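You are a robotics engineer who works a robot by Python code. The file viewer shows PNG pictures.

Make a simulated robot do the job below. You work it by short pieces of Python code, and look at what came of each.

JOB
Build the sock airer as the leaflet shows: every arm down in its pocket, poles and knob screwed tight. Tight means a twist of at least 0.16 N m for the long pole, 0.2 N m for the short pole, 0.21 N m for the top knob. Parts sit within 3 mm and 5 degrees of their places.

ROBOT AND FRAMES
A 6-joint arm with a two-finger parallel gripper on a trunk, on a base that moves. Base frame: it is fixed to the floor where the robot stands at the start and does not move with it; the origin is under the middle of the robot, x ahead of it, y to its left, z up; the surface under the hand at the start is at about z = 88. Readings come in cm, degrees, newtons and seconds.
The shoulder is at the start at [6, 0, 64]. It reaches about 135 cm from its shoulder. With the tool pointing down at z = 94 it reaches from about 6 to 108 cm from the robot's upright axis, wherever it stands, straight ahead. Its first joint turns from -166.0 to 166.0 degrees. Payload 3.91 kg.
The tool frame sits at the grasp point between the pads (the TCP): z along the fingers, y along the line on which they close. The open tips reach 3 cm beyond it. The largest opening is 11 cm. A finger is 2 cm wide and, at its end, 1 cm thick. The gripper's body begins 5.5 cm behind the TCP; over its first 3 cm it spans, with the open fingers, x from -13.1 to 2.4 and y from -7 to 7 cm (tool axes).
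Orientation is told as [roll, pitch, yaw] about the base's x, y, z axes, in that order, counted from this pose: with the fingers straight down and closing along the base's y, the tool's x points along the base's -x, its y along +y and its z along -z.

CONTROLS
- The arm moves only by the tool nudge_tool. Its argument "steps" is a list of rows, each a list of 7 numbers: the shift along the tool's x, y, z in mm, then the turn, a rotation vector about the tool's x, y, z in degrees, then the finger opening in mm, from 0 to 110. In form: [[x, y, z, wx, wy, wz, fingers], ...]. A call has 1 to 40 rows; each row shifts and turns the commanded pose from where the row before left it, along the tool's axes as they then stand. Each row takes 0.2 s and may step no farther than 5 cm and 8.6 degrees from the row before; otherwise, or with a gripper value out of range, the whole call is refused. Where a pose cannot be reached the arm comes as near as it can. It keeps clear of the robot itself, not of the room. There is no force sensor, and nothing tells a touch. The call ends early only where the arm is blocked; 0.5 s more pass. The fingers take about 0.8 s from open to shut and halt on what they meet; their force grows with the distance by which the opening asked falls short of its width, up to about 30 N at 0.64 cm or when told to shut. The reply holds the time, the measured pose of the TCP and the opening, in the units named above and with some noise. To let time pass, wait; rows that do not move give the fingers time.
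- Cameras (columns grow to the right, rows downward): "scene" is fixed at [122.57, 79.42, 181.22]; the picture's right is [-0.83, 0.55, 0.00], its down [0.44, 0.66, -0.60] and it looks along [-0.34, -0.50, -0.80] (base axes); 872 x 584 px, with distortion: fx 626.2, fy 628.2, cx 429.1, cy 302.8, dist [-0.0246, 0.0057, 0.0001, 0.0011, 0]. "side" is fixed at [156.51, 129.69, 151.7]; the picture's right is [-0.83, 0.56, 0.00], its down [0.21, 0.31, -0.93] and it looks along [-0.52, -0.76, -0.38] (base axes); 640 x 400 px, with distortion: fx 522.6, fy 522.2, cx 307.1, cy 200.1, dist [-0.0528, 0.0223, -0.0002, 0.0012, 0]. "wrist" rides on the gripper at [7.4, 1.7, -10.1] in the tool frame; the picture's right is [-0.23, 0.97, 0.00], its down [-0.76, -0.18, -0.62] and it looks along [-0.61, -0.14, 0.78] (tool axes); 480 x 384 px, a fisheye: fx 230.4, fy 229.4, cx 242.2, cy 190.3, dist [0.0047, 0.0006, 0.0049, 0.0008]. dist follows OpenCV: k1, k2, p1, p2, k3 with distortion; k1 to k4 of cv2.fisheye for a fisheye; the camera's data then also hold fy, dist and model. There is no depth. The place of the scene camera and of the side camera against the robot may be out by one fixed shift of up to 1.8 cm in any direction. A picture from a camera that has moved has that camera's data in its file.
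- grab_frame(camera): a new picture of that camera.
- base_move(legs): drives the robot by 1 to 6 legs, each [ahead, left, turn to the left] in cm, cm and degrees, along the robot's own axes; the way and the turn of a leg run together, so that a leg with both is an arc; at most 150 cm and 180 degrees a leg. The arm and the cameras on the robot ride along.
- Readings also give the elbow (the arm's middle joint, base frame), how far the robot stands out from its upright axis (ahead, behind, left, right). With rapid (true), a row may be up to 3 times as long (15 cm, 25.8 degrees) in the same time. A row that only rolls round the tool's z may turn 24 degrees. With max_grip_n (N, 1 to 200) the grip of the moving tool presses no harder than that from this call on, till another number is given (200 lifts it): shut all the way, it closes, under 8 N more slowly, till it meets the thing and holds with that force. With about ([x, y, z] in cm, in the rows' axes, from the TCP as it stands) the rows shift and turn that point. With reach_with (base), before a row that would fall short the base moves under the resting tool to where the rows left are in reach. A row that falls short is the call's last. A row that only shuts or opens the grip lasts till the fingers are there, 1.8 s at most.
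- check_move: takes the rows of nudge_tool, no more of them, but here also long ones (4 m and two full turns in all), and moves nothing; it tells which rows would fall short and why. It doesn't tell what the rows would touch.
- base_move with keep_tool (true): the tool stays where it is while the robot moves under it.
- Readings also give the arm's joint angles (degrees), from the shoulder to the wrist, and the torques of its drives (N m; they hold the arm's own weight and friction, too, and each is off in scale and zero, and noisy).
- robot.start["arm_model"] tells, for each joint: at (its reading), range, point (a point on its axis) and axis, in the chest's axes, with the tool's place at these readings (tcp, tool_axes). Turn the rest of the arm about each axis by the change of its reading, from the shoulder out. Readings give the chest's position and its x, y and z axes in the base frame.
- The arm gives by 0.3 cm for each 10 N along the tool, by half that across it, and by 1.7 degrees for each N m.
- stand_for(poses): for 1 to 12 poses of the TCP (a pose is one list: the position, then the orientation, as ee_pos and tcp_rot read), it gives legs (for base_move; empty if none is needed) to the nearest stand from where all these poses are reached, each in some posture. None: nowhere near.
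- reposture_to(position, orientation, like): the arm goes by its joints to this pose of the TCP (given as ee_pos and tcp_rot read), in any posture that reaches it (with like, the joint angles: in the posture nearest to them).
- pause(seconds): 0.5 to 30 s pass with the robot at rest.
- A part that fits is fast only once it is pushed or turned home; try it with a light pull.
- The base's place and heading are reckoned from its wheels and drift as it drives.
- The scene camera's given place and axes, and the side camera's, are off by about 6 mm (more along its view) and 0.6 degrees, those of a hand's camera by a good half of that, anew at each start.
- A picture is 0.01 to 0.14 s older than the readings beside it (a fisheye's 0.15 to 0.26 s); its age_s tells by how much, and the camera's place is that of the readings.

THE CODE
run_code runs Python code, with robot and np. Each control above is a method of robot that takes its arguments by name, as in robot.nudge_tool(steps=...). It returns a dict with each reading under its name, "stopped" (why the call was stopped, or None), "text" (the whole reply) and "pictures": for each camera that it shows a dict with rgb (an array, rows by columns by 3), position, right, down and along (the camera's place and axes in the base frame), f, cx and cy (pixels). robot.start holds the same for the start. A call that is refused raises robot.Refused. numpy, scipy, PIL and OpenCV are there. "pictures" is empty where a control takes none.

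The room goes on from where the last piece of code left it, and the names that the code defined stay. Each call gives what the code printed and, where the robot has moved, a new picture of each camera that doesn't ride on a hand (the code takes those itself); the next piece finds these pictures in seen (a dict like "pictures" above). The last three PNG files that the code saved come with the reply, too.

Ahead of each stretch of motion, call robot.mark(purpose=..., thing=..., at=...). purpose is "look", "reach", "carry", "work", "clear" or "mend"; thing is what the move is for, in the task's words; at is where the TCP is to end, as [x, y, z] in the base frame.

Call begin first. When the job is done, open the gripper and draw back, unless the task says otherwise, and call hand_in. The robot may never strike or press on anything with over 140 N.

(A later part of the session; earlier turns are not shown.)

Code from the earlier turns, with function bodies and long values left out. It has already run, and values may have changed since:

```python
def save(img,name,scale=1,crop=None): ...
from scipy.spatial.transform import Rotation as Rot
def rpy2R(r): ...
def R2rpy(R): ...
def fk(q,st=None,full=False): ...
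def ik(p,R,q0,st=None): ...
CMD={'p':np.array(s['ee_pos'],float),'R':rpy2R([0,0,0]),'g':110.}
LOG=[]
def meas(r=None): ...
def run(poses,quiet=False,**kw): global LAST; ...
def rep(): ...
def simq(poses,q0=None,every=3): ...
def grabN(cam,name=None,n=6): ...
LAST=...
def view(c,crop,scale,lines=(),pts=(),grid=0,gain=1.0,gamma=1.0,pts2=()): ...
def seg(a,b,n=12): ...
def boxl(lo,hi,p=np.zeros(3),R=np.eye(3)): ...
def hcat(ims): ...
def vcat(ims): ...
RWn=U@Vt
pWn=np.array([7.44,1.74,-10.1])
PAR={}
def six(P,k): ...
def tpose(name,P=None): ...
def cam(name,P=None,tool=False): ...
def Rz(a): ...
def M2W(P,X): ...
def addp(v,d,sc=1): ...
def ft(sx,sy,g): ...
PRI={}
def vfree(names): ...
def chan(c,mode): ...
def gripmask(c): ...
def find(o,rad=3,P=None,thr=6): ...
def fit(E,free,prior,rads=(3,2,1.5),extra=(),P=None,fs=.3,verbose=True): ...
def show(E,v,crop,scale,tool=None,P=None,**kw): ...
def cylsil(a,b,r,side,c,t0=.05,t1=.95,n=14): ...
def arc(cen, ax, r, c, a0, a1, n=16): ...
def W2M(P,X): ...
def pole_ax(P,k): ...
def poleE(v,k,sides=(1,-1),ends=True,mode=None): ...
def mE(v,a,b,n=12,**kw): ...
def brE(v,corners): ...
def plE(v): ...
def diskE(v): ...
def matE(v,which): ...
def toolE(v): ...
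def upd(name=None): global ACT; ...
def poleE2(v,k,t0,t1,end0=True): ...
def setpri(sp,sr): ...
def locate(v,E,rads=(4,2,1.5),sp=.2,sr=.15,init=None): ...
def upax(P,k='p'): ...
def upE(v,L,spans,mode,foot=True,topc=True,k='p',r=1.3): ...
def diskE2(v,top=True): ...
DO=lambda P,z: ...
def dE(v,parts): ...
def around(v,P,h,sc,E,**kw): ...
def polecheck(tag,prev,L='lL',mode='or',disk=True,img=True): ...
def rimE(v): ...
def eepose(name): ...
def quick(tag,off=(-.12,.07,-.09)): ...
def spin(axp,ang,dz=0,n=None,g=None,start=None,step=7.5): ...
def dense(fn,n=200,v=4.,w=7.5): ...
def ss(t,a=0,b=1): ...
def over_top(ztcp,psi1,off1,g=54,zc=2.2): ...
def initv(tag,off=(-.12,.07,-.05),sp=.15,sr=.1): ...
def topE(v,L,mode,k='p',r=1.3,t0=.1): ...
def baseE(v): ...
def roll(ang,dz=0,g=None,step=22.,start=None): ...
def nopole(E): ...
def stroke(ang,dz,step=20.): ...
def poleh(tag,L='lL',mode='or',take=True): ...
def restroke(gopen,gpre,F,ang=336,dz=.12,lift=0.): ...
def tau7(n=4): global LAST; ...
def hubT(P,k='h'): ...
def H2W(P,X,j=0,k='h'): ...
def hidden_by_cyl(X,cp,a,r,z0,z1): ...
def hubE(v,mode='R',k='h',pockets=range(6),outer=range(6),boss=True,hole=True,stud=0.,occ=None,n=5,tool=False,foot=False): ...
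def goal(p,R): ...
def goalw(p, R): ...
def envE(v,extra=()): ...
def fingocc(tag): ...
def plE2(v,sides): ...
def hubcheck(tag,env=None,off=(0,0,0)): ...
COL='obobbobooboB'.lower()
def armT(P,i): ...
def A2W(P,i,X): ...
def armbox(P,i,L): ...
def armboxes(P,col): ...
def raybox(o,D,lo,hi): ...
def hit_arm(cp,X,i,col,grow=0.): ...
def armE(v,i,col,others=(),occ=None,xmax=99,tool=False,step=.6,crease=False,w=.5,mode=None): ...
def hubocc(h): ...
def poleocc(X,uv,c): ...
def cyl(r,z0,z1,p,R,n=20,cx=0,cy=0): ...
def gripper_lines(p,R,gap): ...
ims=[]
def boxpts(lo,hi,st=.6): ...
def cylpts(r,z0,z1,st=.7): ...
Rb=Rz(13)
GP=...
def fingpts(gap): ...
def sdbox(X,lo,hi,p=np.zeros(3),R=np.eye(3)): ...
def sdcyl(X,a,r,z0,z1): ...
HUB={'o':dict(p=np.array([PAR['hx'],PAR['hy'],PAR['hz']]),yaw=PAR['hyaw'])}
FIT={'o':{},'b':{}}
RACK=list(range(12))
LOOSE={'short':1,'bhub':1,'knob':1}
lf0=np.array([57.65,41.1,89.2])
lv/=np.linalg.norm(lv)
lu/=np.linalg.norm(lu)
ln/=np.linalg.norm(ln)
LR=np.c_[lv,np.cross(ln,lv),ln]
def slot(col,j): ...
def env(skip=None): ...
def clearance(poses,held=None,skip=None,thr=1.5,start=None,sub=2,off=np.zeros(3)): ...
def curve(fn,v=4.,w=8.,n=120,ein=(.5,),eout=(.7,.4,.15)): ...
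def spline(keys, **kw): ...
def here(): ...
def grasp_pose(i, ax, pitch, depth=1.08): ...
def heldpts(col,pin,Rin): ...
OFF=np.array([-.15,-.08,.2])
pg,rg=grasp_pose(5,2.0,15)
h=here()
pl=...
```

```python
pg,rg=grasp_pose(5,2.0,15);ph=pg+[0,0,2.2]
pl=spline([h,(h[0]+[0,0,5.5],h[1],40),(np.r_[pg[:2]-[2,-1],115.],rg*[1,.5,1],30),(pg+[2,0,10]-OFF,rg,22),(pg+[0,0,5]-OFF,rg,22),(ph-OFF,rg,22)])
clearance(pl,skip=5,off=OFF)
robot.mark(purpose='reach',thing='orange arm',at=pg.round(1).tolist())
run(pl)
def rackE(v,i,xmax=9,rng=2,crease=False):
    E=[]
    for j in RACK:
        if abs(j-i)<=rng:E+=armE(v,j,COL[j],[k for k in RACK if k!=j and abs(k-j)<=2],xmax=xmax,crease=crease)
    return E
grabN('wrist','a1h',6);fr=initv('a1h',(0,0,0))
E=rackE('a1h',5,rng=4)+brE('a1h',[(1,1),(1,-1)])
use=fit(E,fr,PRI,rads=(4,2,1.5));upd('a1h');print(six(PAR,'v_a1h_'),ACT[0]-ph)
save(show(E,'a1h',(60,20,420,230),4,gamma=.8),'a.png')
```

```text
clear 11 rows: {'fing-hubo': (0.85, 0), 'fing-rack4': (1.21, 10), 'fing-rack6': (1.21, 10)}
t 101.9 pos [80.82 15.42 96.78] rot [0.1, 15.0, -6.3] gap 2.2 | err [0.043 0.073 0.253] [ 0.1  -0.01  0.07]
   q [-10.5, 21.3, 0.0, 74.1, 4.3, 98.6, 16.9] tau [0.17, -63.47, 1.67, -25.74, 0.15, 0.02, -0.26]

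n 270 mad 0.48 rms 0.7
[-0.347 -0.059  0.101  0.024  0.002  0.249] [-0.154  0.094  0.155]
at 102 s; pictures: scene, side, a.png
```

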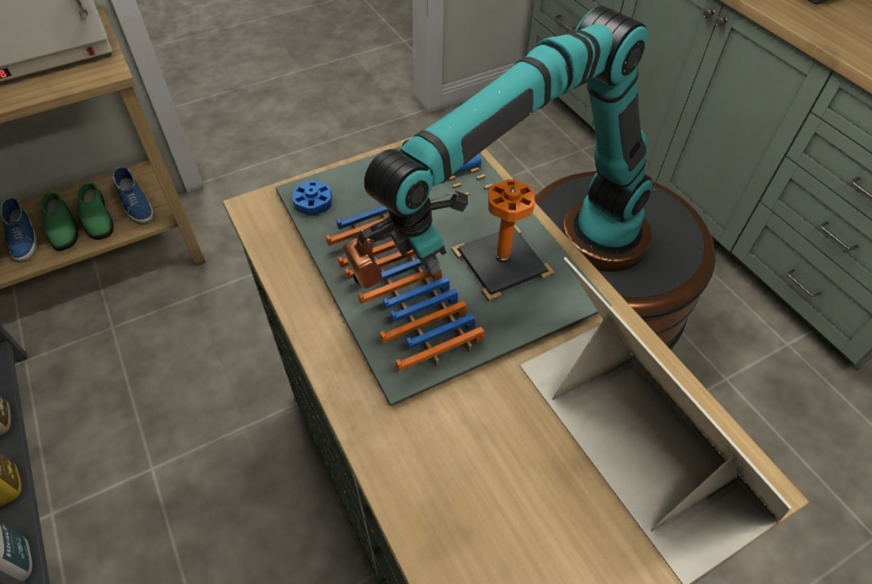

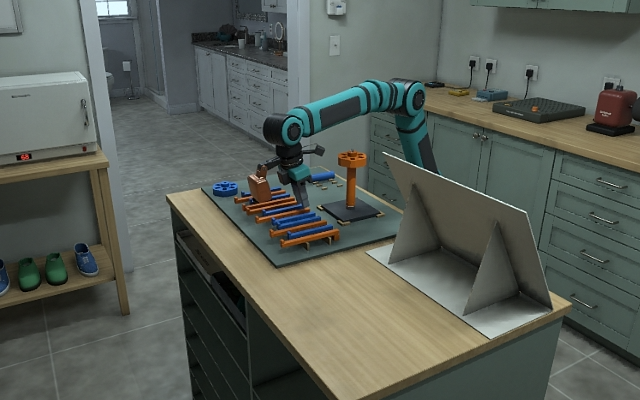

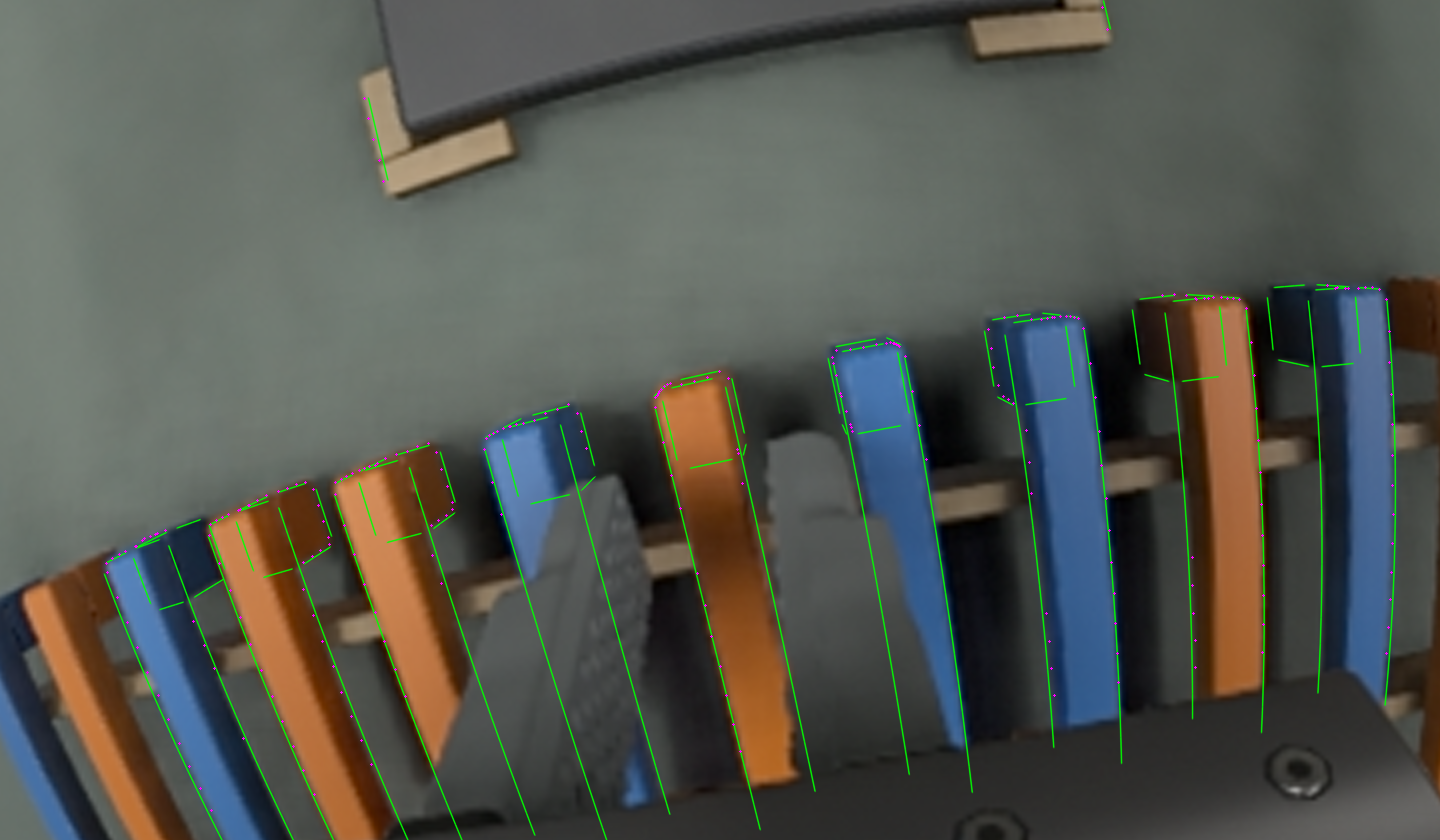

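```python
PAR.update(rr=.08,tr=.15,aw=.6,ah=1.2,tw=.6,tl=1.6,td=1.7,tx=0.)
def armE(v,i,col,others=(),occ=None,xmax=99,tool=False,step=.6,crease=False,w=.5,mode=None,only=None):
    c=cam(v,tool=tool);p,R=armT(PAR,i);o=(c['position']-p)@R;E=[]
    for b,(lo,hi) in enumerate(armboxes(PAR,col)[:2]):
        for ax in range(3):
            a1,a2=[k for k in range(3) if k!=ax]
            for s1 in(0,1):
                for s2 in(0,1):
                    B=(lo,hi)
                    f1=(o[a1]-B[s1][a1])*(2*s1-1)>0;f2=(o[a2]-B[s2][a2])*(2*s2-1)>0
                    sil=f1!=f2
                    if not(sil or(crease and f1 and f2 and b==0 and ax!=2 and s2==1)):continue
                    if ax!=0 and b==0 and s1==1 and xmax<12:continue
                    if b==1 and ax!=2 and s2==1:continue
                    name=f'a{i}'+('bt'[b])+'xyz'[ax]+f'{s1}{s2}'+('' if sil else 'c')
                    if only and not only(name):continue
                    sgn=np.zeros(3);sgn[a1]=2*s1-1;sgn[a2]=2*s2-1
                    out=sgn/np.sqrt(2)
                    if sil:
                        e=np.zeros(3);e[ax]=1;mid=np.zeros(3);mid[a1]=B[s1][a1];mid[a2]=B[s2][a2]
                        nn=np.cross(e,mid-o);nn/=np.linalg.norm(nn);out=nn*np.sign(nn@sgn)
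                    def f(P,b=b,ax=ax,a1=a1,a2=a2,s1=s1,s2=s2,sgn=sgn,out=out,n=max(4,int((min(hi[ax],xmax)-lo[ax])/step))):
                        B=armboxes(P,col)[b];A=np.zeros(3);A[a1]=B[s1][a1];A[a2]=B[s2][a2]
                        r=P['tr'] if(b==1 and ax!=2) else P['rr']
                        A=A+r*(out-sgn);C=A.copy()
                        A[ax]=B[0][ax]+.25;C[ax]=min(B[1][ax],xmax)-.25
                        return A2W(P,i,seg(A,C,n))
                    def vis(X,uv,c,out=out,sil=sil):
                        p,R=armT(PAR,i);cp=c['position'];ok=np.ones(len(X),bool)
                        if sil:ok&=~np.isfinite(hit_arm(cp,X+R@out*.09,i,col,-.02))&~np.isfinite(hit_arm(cp,X+R@out*.2,i,col))
                        for j in others:
                            t=hit_arm(cp,X,j,COL[j],.15);ok&=~(t<1)
                            if COL[j]==col:ok&=~np.isfinite(t)
                        if occ:ok&=~occ(X,uv,c)
                        return ok
                    E.append(dict(v=v,f=f,vis=vis,tool=tool,name=name,mode=(mode or('or' if col=='o' else 'bl')) if sil else('R' if col=='o' else 'B'),w=w if sil else w*.6,thr=8 if sil else 6))
    return E
EA=[]
for i in range(12):
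    oth=[j for j in(i-2,i-1,i+1,i+2) if 0<=j<12]
    EA+=armE('S_oh10',i,COL[i],oth,step=1.5,w=.3)
    EA+=armE('oh4',i,COL[i],oth,occ=hubocc(np.array([65.39,19.34,111.28])),step=1.5,w=.3)
    EA+=armE('lp4',i,COL[i],oth,occ=poleocc,xmax=8,step=1.5)
    EA+=armE('W0',i,COL[i],oth,xmax=5,step=1.5,w=.3)+armE('lp10',i,COL[i],oth,xmax=5,occ=poleocc,step=1.5,w=.3)
Eb=brE('a1h',[(1,1),(1,-1)])+[mE('a1h',lambda P,sy=sy:(P['hb'],sy*(P['hb']-.3),P['zb']),lambda P,sy=sy:(P['hb'],sy*(P['hb']-2.2),P['zb']),6,name='br',mode='R') for sy in(1,-1)]
E=rackE('a1h',5,rng=5,crease=True)+Eb
PRI.update(rr=(.08,.03),tr=(.15,.1))
fa=[f'a{i}{k}' for i in range(12) for k in'xyt']
use=fit(EA+E,fa+'az aw ah tl td tw rr tr Lo Lb'.split()+fr,PRI,rads=(2.5,1.5));upd('a1h');print(six(PAR,'v_a1h_'),ACT[0]-ph)
save(vcat([view(cam('a1h'),(120,95,400,175),5.2,gamma=.6),show(E,'a1h',(120,95,400,175),5.2,gamma=.6)]),'a.png')
```

```text
a0x=12.592(0.03) a0y=13.772(0.03) a0t=0.246(0.29) a1x=12.611(0.03) a1y=10.593(0.02) a1t=0.056(0.31) a2x=12.597(0.03) a2y=7.393(0.02) a2t=0.146(0.27) a3x=12.622(0.03) a3y=4.204(0.02) a3t=0.072(0.27) a4x=12.650(0.03) a4y=1.026(0.02) a4t=0.103(0.39) a5x=12.621(0.03) a5y=-2.196(0.02) a5t=0.046(0.29) a6x=12.611(0.03) a6y=-5.368(0.03) a6t=-0.037(0.40) a7x=12.599(0.03) a7y=-8.559(0.03) a7t=-0.050(0.37) a8x=12.594(0.03) a8y=-11.743(0.03) a8t=-0.072(0.33) a9x=12.577(0.03) a9y=-14.943(0.03) a9t=0.019(0.40) a10x=12.573(0.03) a10y=-18.145(0.04) a10t=0.078(0.37) a11x=12.697(0.06) a11y=-21.350(0.05) a11t=0.006(0.46) az=92.412(0.02) aw=0.568(0.01) ah=1.067(0.03) tl=1.530(0.03) td=1.701(0.04) tw=0.604(0.01) rr=0.074(0.03) tr=0.141(0.07) Lo=16.510(0.05) Lb=12.937(0.05)
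n 1533 mad 0.22 rms 0.44
[-0.374 -0.069  0.061 -0.022  0.031  0.121] [-0.181  0.083  0.115]
at 102 s; pictures: a.png
```

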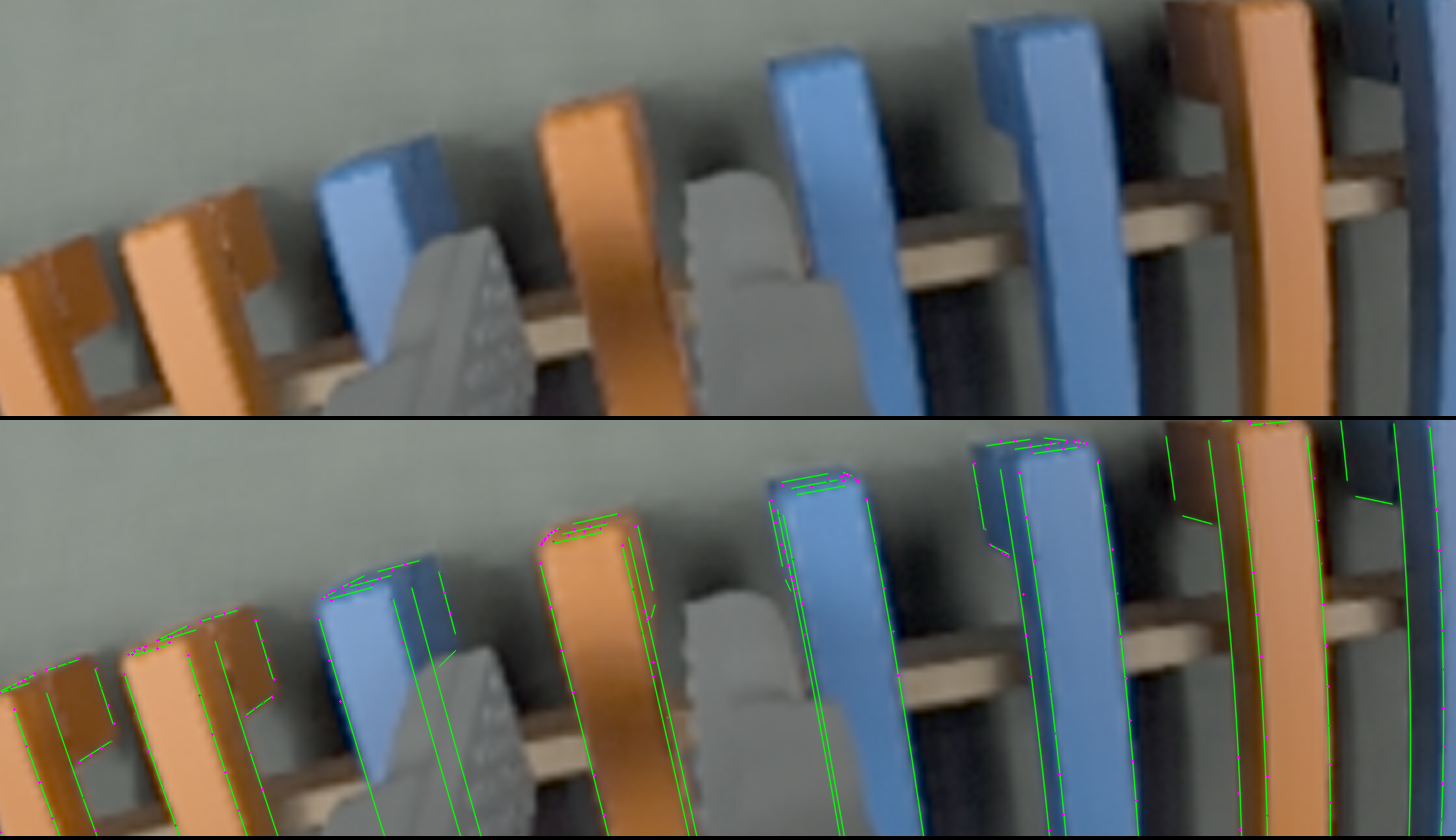

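```python
pg,rg=grasp_pose(5,2.0,15,depth=1.0);p,R=goalw(pg,rpy2R(rg))
run(spline([here(),(p+[0,0,.9],rg,22),(p,rg,22)],v=1.5,ein=(),eout=(.5,)),quiet=True)
run([(CMD['p'],CMD['R'],0)])
def inhand(tag,i,show_=True):
    col=COL[i];grabN('wrist',tag,6);fr=initv(tag,(-.3,0,.05),sp=.3)
    oth=[j for j in RACK if j!=i and abs(j-i)<=3]
    p,R=armT(PAR,i)
    E=[]
    for j in oth:E+=armE(tag,j,COL[j],[k for k in RACK if k!=j and abs(k-j)<=2],xmax=9,crease=True)
    E+=brE(tag,[(1,1),(1,-1)])
    fit(E,fr,PRI,rads=(4,2,1.5),verbose=False);upd(tag)
    # held arm: centred between the pads, top level with the rack
    pt,Rt=ACT;pin=Rt.T@(p-pt);pin[1]=0
    pw=pt+Rt@pin;PAR.update(Hx=pw[0],Hy=pw[1],Hz=PAR['az'],Ht=R2rpy(Rt)[2],Hr=0.,Hp=0.)
    PRI.update(Hz=(PAR['az'],.04),Ht=(PAR['Ht'],.3))
    Eh=armE(tag,'H',col,xmax=9,crease=True,step=.3)
    for o in Eh:o['nomask']=o['name'][2:4] in('by','ty','tz','bz')
    fit(Eh,['Hx','Hy','Hz','Ht'],PRI,rads=(3,2,1.5),verbose=False)
    p,R=armT(PAR,'H');pin,Rin=Rt.T@(p-pt),Rt.T@R
    print('in hand',pin,np.degrees(Rot.from_matrix(Rin).as_euler('xyz')),'view',six(PAR,f'v_{tag}_')[:3])
    if show_:save(around(tag,p+R@[1.5,0,0],45,8,Eh+E,gamma=.7),'a.png')
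    return pin,Rin
AIN=inhand('a1g',5)
```

```text
t 103.3 pos [80.96 15.15 94.53] rot [0.0, 15.0, -6.3] gap 1.09 | err [ 0.044 -0.08   0.276] [-0.   -0.    0.12]
   q [-10.4, 21.4, 0.0, 76.1, 4.3, 96.5, 16.6] tau [-1.36, -63.53, 0.96, -24.99, 0.16, 0.27, -0.1]
in hand [ 2.047 -0.035  2.915] [179.984  15.013 179.963] view [-0.377  0.016  0.166]
at 103 s; pictures: scene, side, a.png
```

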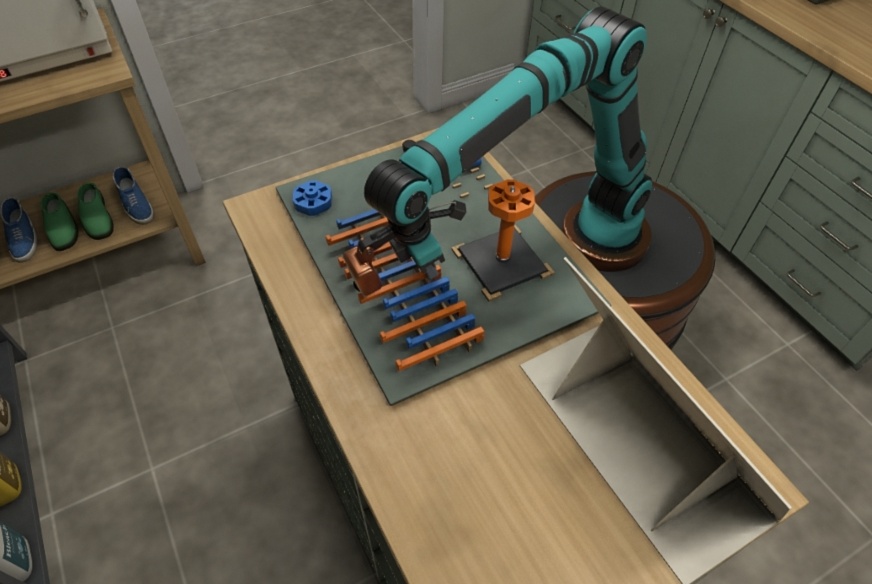

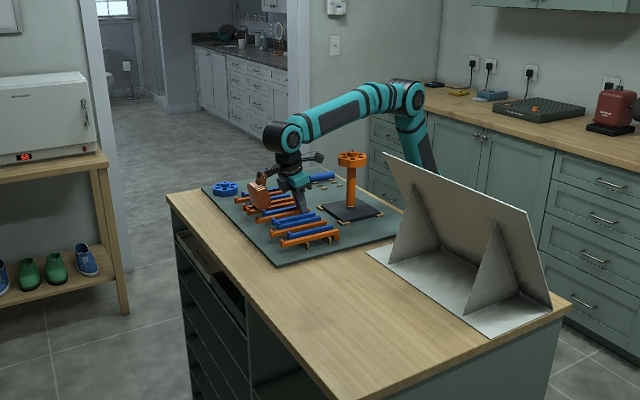

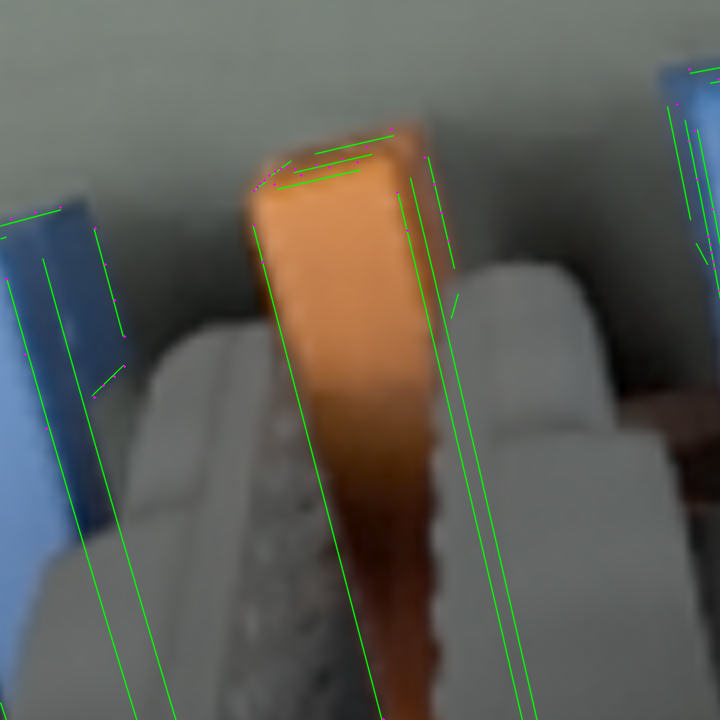

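```python
def slot(col,j):
    h=HUB[col];R=Rz(h['yaw']+60*j);return h['p']+R@[(PAR['r0']+PAR['r1'])/2-.8,0,1.13],R
def place_pose(col,j,AIN,up):
    ps,Rs=slot(col,j);Rt=Rs@AIN[1].T;pt=ps+[0,0,up]-Rt@AIN[0]
    r=R2rpy(Rt);y=HUB[col]['yaw']+60*j;r[2]+=360*round((y-r[2])/360)
    return pt,r
def carry_keys(col,j,AIN,mid=None,zt=None):
    h=here();pt,r=place_pose(col,j,AIN,2.05);pt=pt-OFF
    zt=zt or pt[2]+3.2
    K_=[h,(h[0]+[0,0,4],h[1],0),(np.r_[h[0][:2]+[0,0],max(zt-6,h[0][2]+9)],h[1]+(r-h[1])*.1,0),(np.r_[h[0][:2]*.75+pt[:2]*.25,zt],h[1]+(r-h[1])*.4,0),(np.r_[pt[:2]*.8+h[0][:2]*.2,zt],h[1]+(r-h[1])*.85,0),(pt+[0,0,2.2],r,0),(pt,r,0)]
    return K_
pl=spline(carry_keys('o',3,AIN));held=heldpts('o',*AIN)
res=clearance(pl,held,skip=5,off=OFF);simq(pl,every=8)
```

```text
clear 27 rows: {'held-hubo': (0.41, 26), 'fing-rack6': (0.91, 0), 'held-mat': (1.07, 0), 'fing-rack4': (1.09, 0)}
0 [80.9 15.2 96.2] [ 0. 15. -6.] [-10.  22.   0.  74.   4.  98.  16.] 0.0
8 [ 77.4  16.  113.2] [ 0. 15. 49.] [-15.  20.   0.  59.  -9. 113. -37.] 0.0
16 [ 69.8  17.7 115.2] [  0.  15. 111.] [-20.   7.   0.  74. -15.  98. -93.] 0.0
24 [ 61.5  19.6 113.7] [  0.  15. 171.] [ -22.   -5.    0.   89.   -8.   83. -149.] 0.0
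26 [ 61.   19.7 112. ] [  0.  15. 174.] [ -22.   -5.    0.   91.   -7.   81. -151.] 0.0
at 103 s; pictures: none, as the robot has not moved
```

```python
def carry_keys(col,j,AIN,zt=None,dip=9):
    h=here();pt,r=place_pose(col,j,AIN,2.05);pt=pt-OFF
    zt=zt or pt[2]+3.0;D=np.array([0,-dip,0])
    return [h,(h[0]+[0,0,4],h[1],0),(np.r_[h[0][:2],max(zt-6,h[0][2]+9)],h[1]+(r-h[1])*.1+D*.8,0),(np.r_[h[0][:2]*.75+pt[:2]*.25,zt],h[1]+(r-h[1])*.4+D,0),(np.r_[pt[:2]*.8+h[0][:2]*.2,zt],h[1]+(r-h[1])*.85+D*.3,0),(pt+[0,0,2.2],r,0),(pt,r,0)]
def qcheck(pl):
    q=np.array(LAST['joint angles'],float);Q=[]
    for p,R,g in pl:q,e=ik(p,R,q);Q.append(q)
    Q=np.array(Q);print('q5',Q[:,4].min().round(),Q[:,4].max().round(),'q6',Q[:,5].min().round(),Q[:,5].max().round(),'q7',Q[:,6].min().round(),Q[:,6].max().round())
    return np.abs(Q[:,5]).max()<113.5 and np.abs(Q[:,6]).max()<170
pl=spline(carry_keys('o',3,AIN));res=clearance(pl,held,skip=5,off=OFF)
if qcheck(pl) and min(v[0] for v in res.values())>.3:
    robot.mark(purpose='carry',thing='orange arm',at=place_pose('o',3,AIN,0)[0].round(1).tolist())
    run(pl);RACK.remove(5)
    grabN('wrist','a1p',8);fr=initv('a1p',(-.1,0,0))
    save(view(cam('a1p'),(130,30,350,230),5,gamma=.8),'a.png')
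```

```text
clear 27 rows: {'held-hubo': (0.41, 26), 'fing-rack6': (0.91, 0), 'held-mat': (1.06, 0), 'fing-rack4': (1.09, 0)}
q5 -10.0 4.0 q6 81.0 106.0 q7 -151.0 16.0
t 109.7 pos [ 61.02  19.66 112.24] rot [0.1, 14.8, 173.8] gap 1.09 | err [ 0.007 -0.01   0.235] [-0.07  0.22 -0.16]
   q [-22.1, -5.4, 0.0, 91.1, -7.1, 81.0, -151.4] tau [-0.59, -27.18, 1.6, -26.46, -0.05, -0.44, -0.19]
at 110 s; pictures: scene, side, a.png
```

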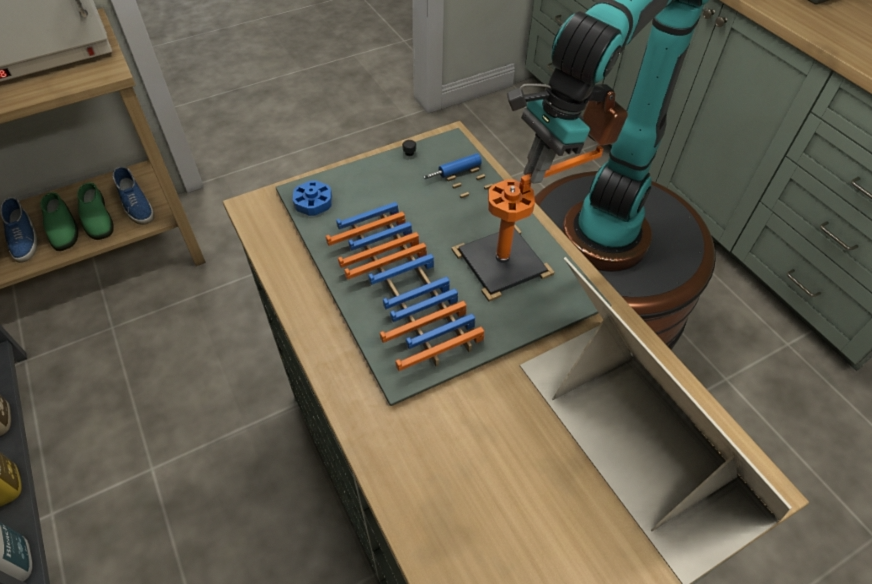

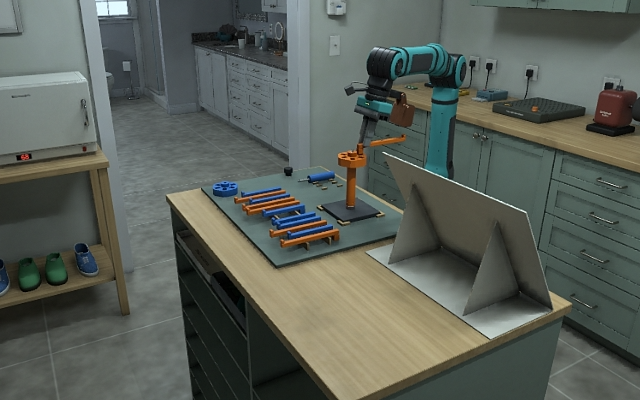

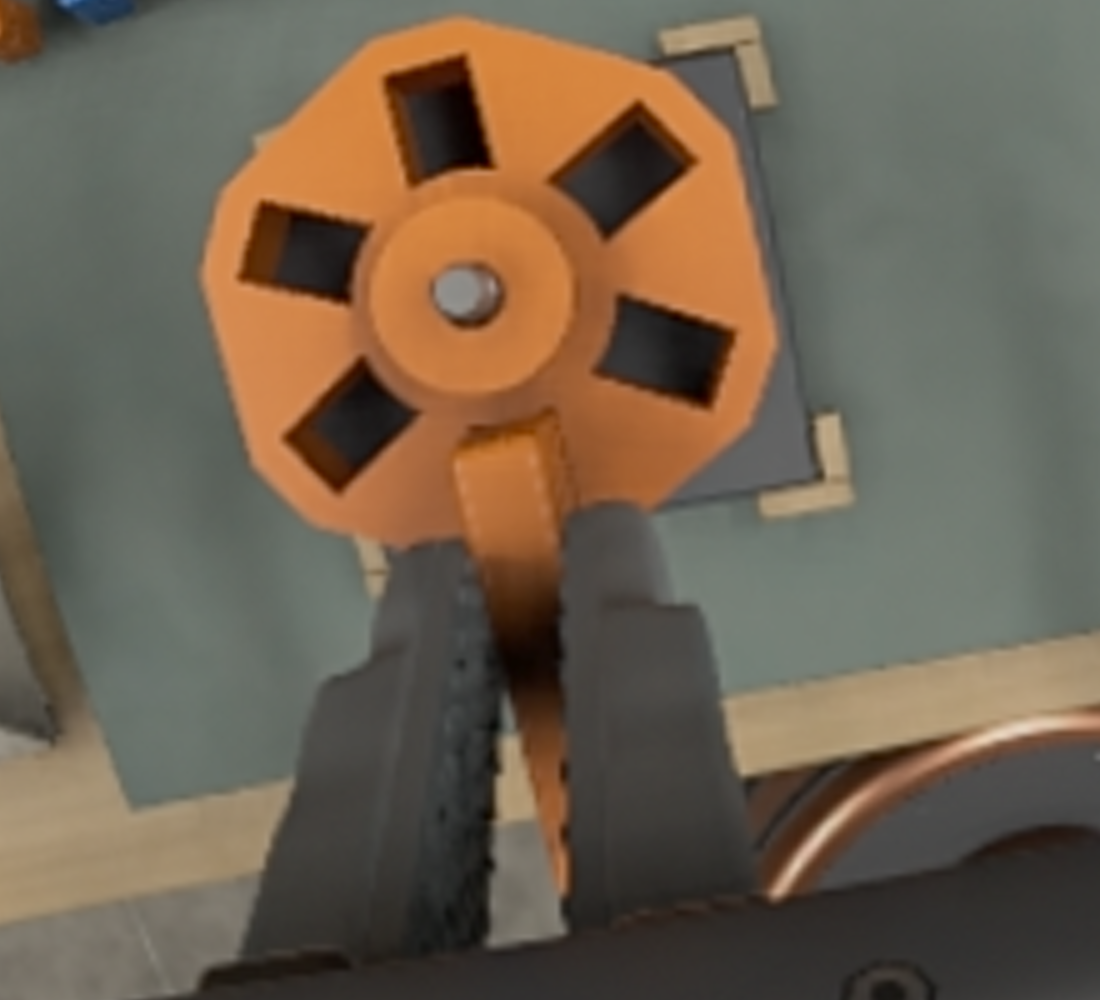

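```python
def setheld(tag,AIN):
    pt,Rt=tpose(tag);p=pt+Rt@AIN[0];R=Rt@AIN[1];e=Rot.from_matrix(R).as_euler('ZYX',degrees=True)
    r=np.degrees(Rot.from_matrix(Rz(-e[0])@R).as_rotvec())
    PAR.update(Hx=p[0],Hy=p[1],Hz=p[2],Ht=e[0],Hr=r[0],Hp=r[1])
def hubfit(tag,col,j=None,AIN=None,envE_=None,free_shape=(),verbose=False,off=(-.1,0,0)):
    h=HUB[col];PAR.update(hx=h['p'][0],hy=h['p'][1],hz=h['p'][2],hyaw=h['yaw'],ha=0.,hbb=0.)
    fr=initv(tag,off,sp=.3,sr=.1);PRI['hyaw']=(h['yaw'],3)
    if AIN is not None:setheld(tag,AIN)
    def occ(X,uv,c):
        b=np.zeros(len(X),bool);cp=c['position']
        if AIN is not None:b|=np.isfinite(hit_arm(cp,X,'H',col,.2))
        for k in FIT[col]:
            ps,Rs=slot(col,k);b|=np.isfinite(raybox((cp-ps)@Rs,(X-cp)@Rs,(-.25,-.8,-1.4),(17,.8,.15)))
        return b
    md='R' if col=='o' else 'B'
    pk=[k for k in range(6) if k not in FIT[col] and k!=j]
    E=hubE(tag,md,pockets=pk,hole=False,boss=False,stud=.9,occ=occ,n=6)
    for o in E:
        if o['name'] in('outn',):o['w']=.2
    E+=[dict(v=tag,sil=1,name='boss',mode='rgb',thr=3,w=.3,vis=lambda X,uv,c:~occ(X,uv,c),f=lambda P,c:arc(H2W(P,(0,0,P['hbz']))[0],(0,0,1),P['rb']-.03,c,-175,175,24))] if False else []
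    for k in FIT[col]:E+=slotE(tag,col,k,AIN)
    for rad in((6,4),(2,1.5)):
        use=fit(E,fr+['hyaw']+list(free_shape),PRI,rads=rad,verbose=verbose and rad[0]==2)
        if AIN is not None:setheld(tag,AIN)
    del PRI['hyaw'];upd(tag);h['yaw']=PAR['hyaw']
    allr=np.concatenate([o['res'] for o in use]);out=None
    msg=f"{tag}: n {len(allr)} rms {allr.std():.2f} hub yaw {h['yaw']:.2f} view {six(PAR,f'v_{tag}_')[:3]}"
    if AIN is not None:
        ps,Rs=slot(col,j);p,R=armT(PAR,'H');tb=np.array([.8,0,-1.13-1.7])
        d=(p+R@tb)-(ps+Rs@tb);out=d
        msg+=f" | tenon off (rad,tan,up) {Rs.T@d} ang {np.degrees(Rot.from_matrix(Rs.T@R).as_rotvec()).round(2)}"
    print(msg);return out,E
def slotE(tag,col,k,AIN): return []
d,E=hubfit('a1p','o',3,AIN,free_shape=['r0','r1','hw','Ro','wo'],verbose=True)
PAR.update(ah=1.13)
def pocketl(j):return [(H2W(PAR,np.array([(PAR['r0'],-PAR['hw'],0),(PAR['r0'],PAR['hw'],0),(PAR['r1'],PAR['hw'],0),(PAR['r1'],-PAR['hw'],0),(PAR['r0'],-PAR['hw'],0)]),j),(0,255,255))]
def heldl(col):return [(l,(255,255,255)) for l in boxl((0,-.6,-2.83),(1.6,.6,0),*armT(PAR,'H'))]
save(hcat([around('a1p',hubT(PAR)[0],64,5.5,E),around('a1p',armT(PAR,'H')[0],22,16,[],lines=pocketl(3)+heldl('o'))]),'a.png')
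```

```text
hyaw=-6.090(0.22) r0=1.884(0.04) r1=3.598(0.07) hw=0.622(0.01) Ro=4.198(0.08) wo=0.642(0.04)
n 164 mad 0.06 rms 0.14
a1p: n 164 rms 0.14 hub yaw -6.09 view [-0.11  -0.099 -0.012] | tenon off (rad,tan,up) [-0.049  0.036  2.068] ang [ 0.04 -0.15 -0.1 ]
at 110 s; pictures: a.png
```

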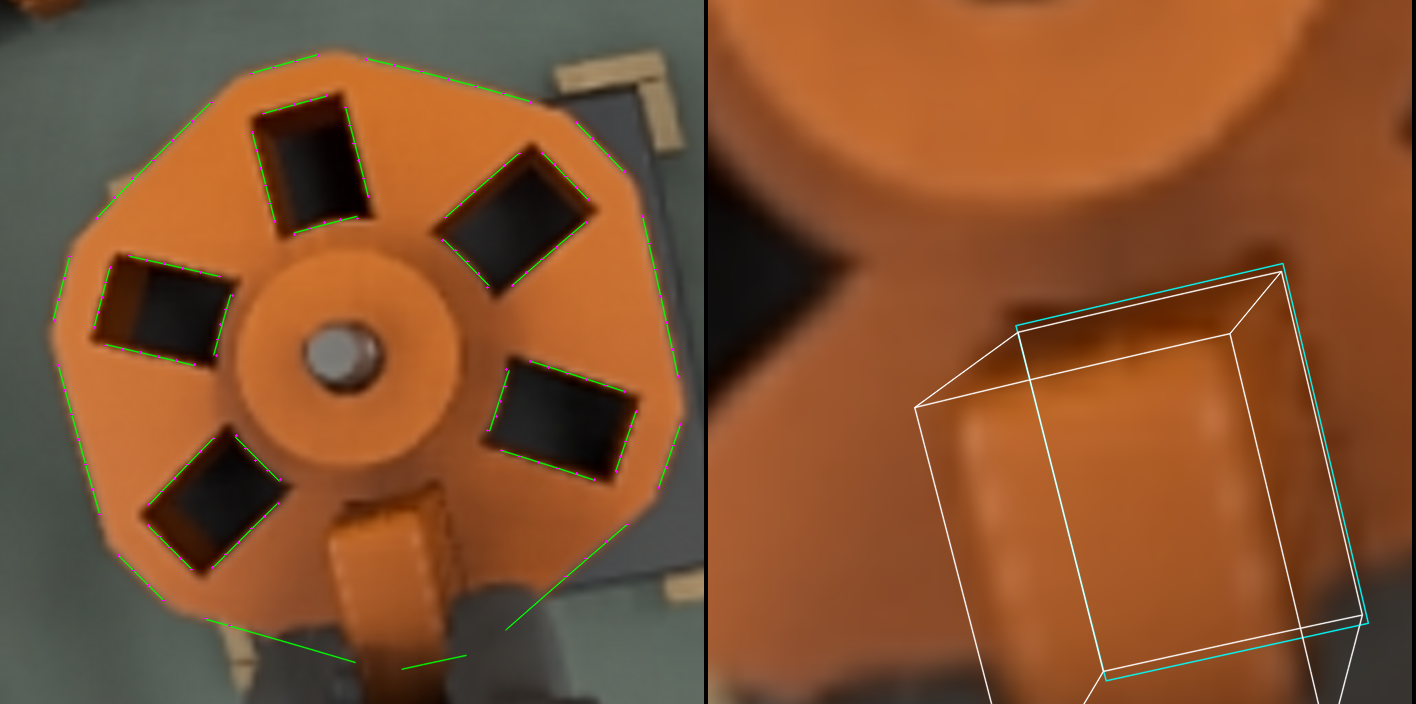

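```python
AIN=(AIN[0]*[1,0,1]+[.03,0,0],AIN[1])
d,E=hubfit('a1p','o',3,AIN)
def nudge(d,zs,g=None):
    p0=CMD['p'].copy();g=CMD['g'] if g is None else g
    return run([(p0+[d[0],d[1],z],CMD['R'],g) for z in zs])
nudge(-d,[-.1,-.2,-.25])
grabN('wrist','a1q',6);d,E=hubfit('a1q','o',3,AIN)
save(around('a1q',armT(PAR,'H')[0],22,14,[],lines=pocketl(3)+heldl('o')),'a.png')
```

```text
a1p: n 164 rms 0.14 hub yaw -6.09 view [-0.11  -0.099 -0.012] | tenon off (rad,tan,up) [-0.078  0.07   2.076] ang [ 0.04 -0.15 -0.1 ]
t 110.5 pos [ 60.87  19.69 111.88] rot [0.1, 14.9, 173.8] gap 1.09 | err [-0.073 -0.058  0.125] [-0.08  0.12 -0.16]
   q [-22.3, -5.4, 0.0, 91.4, -7.2, 80.7, -151.2] tau [-0.7, -28.17, 1.32, -26.33, -0.05, -0.59, -0.12]
a1q: n 164 rms 0.15 hub yaw -6.06 view [-0.026  0.047  0.21 ] | tenon off (rad,tan,up) [-0.    -0.101  1.94 ] ang [ 0.02 -0.07 -0.13]
at 110 s; pictures: scene, side, a.png
```

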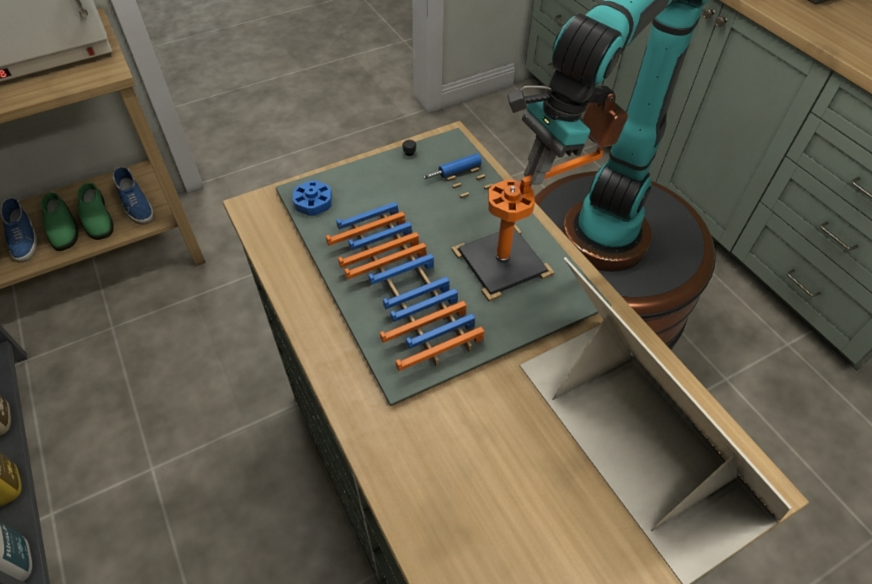

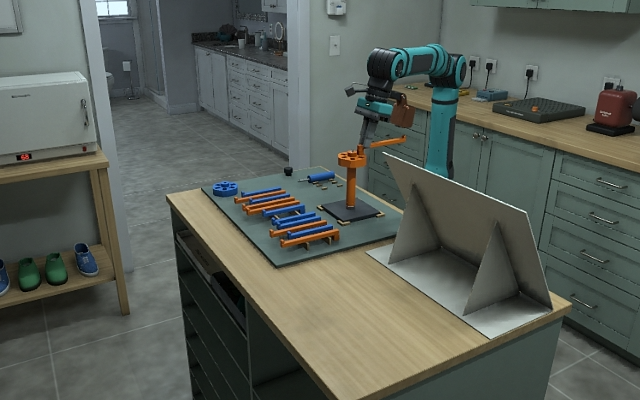

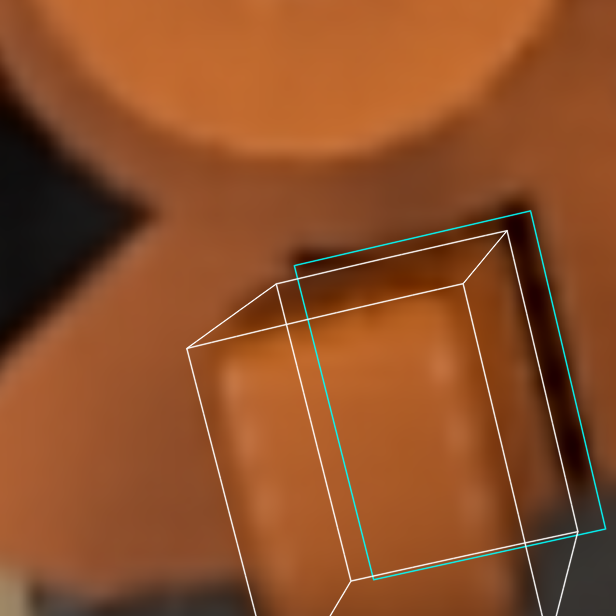

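```python
def settle(t=.5):
    global LAST
    LAST=robot.pause(seconds=t)
settle();rep()
grabN('wrist','a1r',6);d,E=hubfit('a1r','o',3,AIN)
```

```text
t 111.0 pos [ 60.86  19.68 111.88] rot [0.1, 14.8, 173.8] gap 1.09 | err [-0.083 -0.068  0.125] [-0.07  0.22 -0.16]
   q [-22.3, -5.4, 0.0, 91.4, -7.2, 80.7, -151.2] tau [-0.49, -26.5, 0.96, -26.2, 0.02, -0.43, -0.21]
a1r: n 164 rms 0.15 hub yaw -6.05 view [-0.012 -0.015  0.072] | tenon off (rad,tan,up) [-0.007 -0.03   1.8  ] ang [ 0.03 -0.13 -0.14]
at 111 s; pictures: scene, side
```

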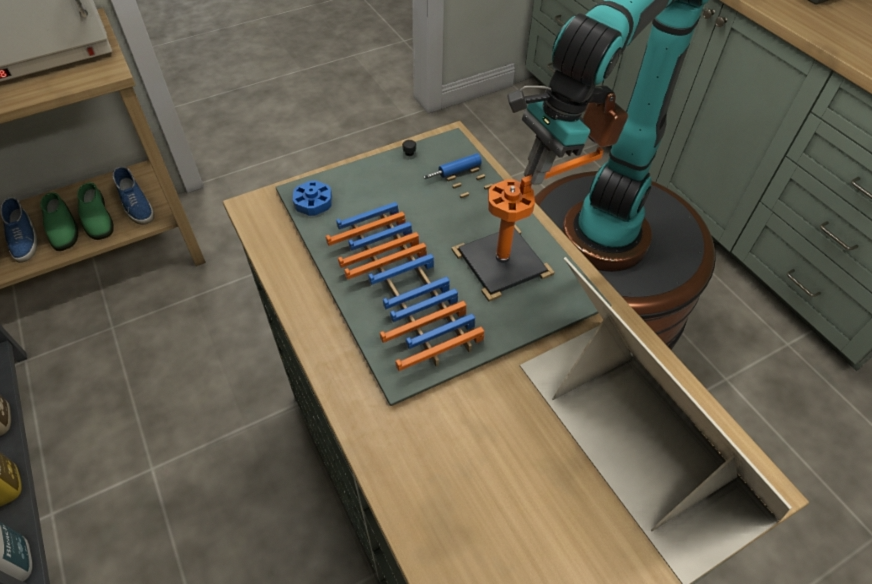

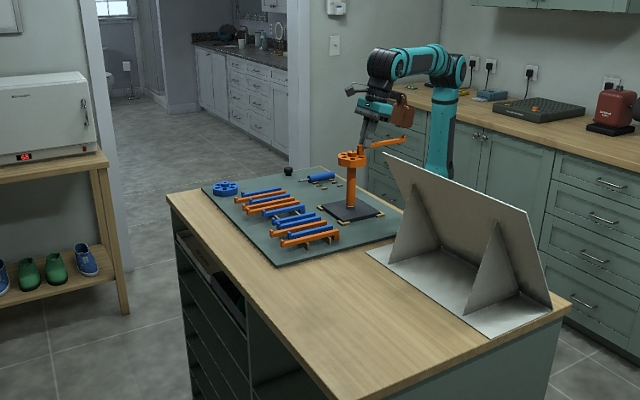

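```python
nudge(-d,[-.03,-.15,-.3,-.42]);settle()
grabN('wrist','a1s',6);d,E=hubfit('a1s','o',3,AIN)
save(around('a1s',armT(PAR,'H')[0],22,14,[],lines=pocketl(3)+heldl('o')),'a.png')
```

```text
t 112.1 pos [ 60.82  19.6  111.38] rot [0.1, 14.8, 173.8] gap 1.09 | err [-0.113 -0.119  0.045] [-0.07  0.22 -0.16]
   q [-22.3, -5.5, 0.0, 91.9, -7.2, 80.3, -151.2] tau [0.1, -27.06, 1.03, -24.87, 0.02, -0.72, -0.13]
a1s: n 164 rms 0.15 hub yaw -7.00 view [0.026 0.057 0.146] | tenon off (rad,tan,up) [-0.014  0.02   1.374] ang [-0.01 -0.14  0.8 ]
at 113 s; pictures: scene, side, a.png
```

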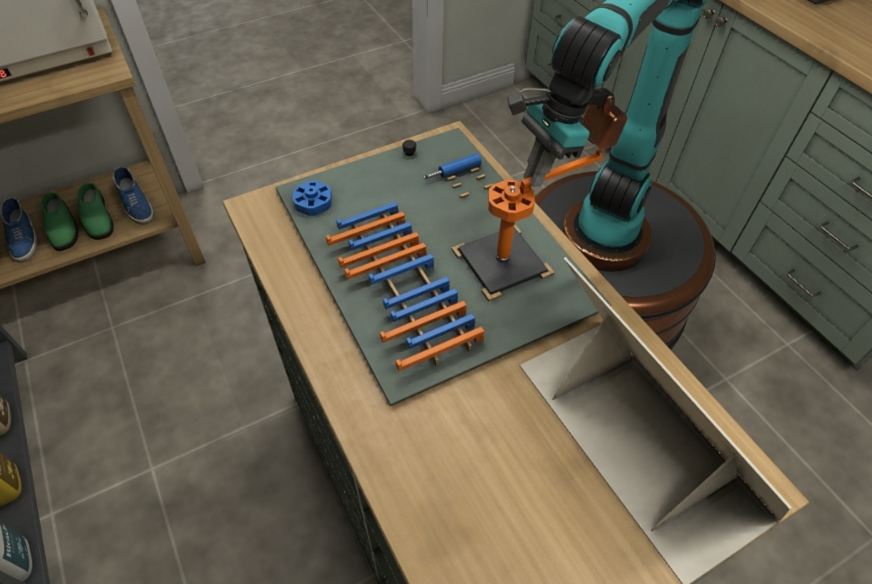

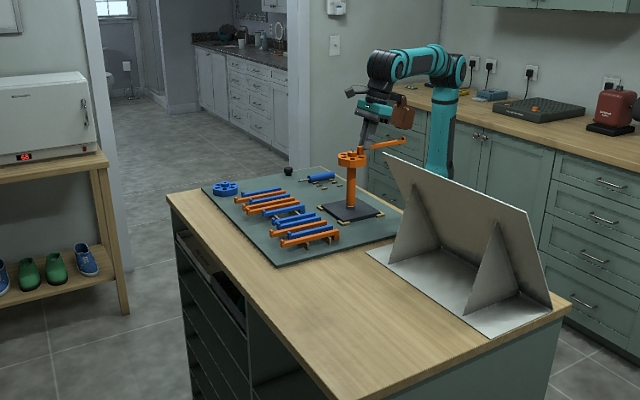

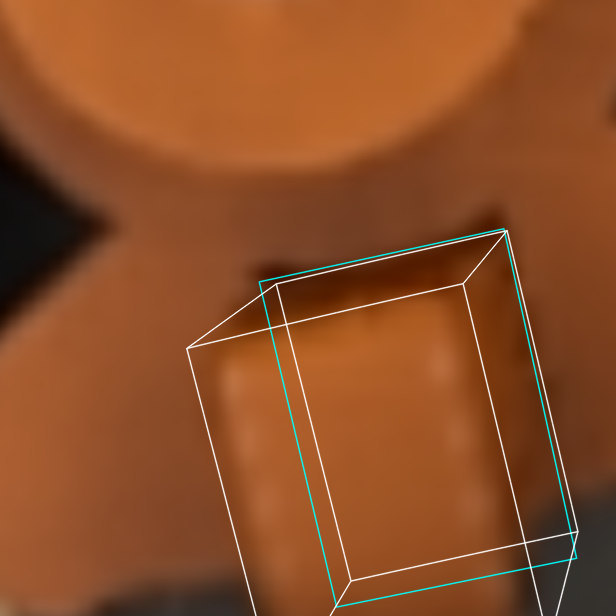

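```python
nudge([0,0],[-.3,-.75,-1.15,-1.42,-1.6]);settle()
grabN('wrist','a1t',6);d,E=hubfit('a1t','o',3,AIN)
grabN('side','D_a1t',6);grabN('scene','S_a1t',6)
save(hcat([around('a1t',armT(PAR,'H')[0],22,11,[],lines=pocketl(3)+heldl('o')),around('D_a1t',armT(PAR,'H')[0]+[-4,0,0],32,7.5,[]),around('S_a1t',armT(PAR,'H')[0]+[-2,0,0],40,6,[])]),'a.png')
```

```text
t 113.8 pos [ 60.67  19.6  110.14] rot [-0.1, 15.1, 173.9] gap 1.09 | err [-0.263 -0.119  0.405] [ 0.09 -0.1  -0.  ]
   q [-22.2, -5.8, 0.0, 93.6, -7.2, 78.7, -151.1] tau [0.06, -25.13, 0.7, -22.81, 0.06, -0.01, -0.14]
a1t: n 165 rms 0.23 hub yaw -5.20 view [ 0.085 -0.063 -0.005] | tenon off (rad,tan,up) [ 0.053  0.048 -0.019] ang [-0.11  0.09 -0.84]
at 114 s; pictures: scene, side, a.png
```

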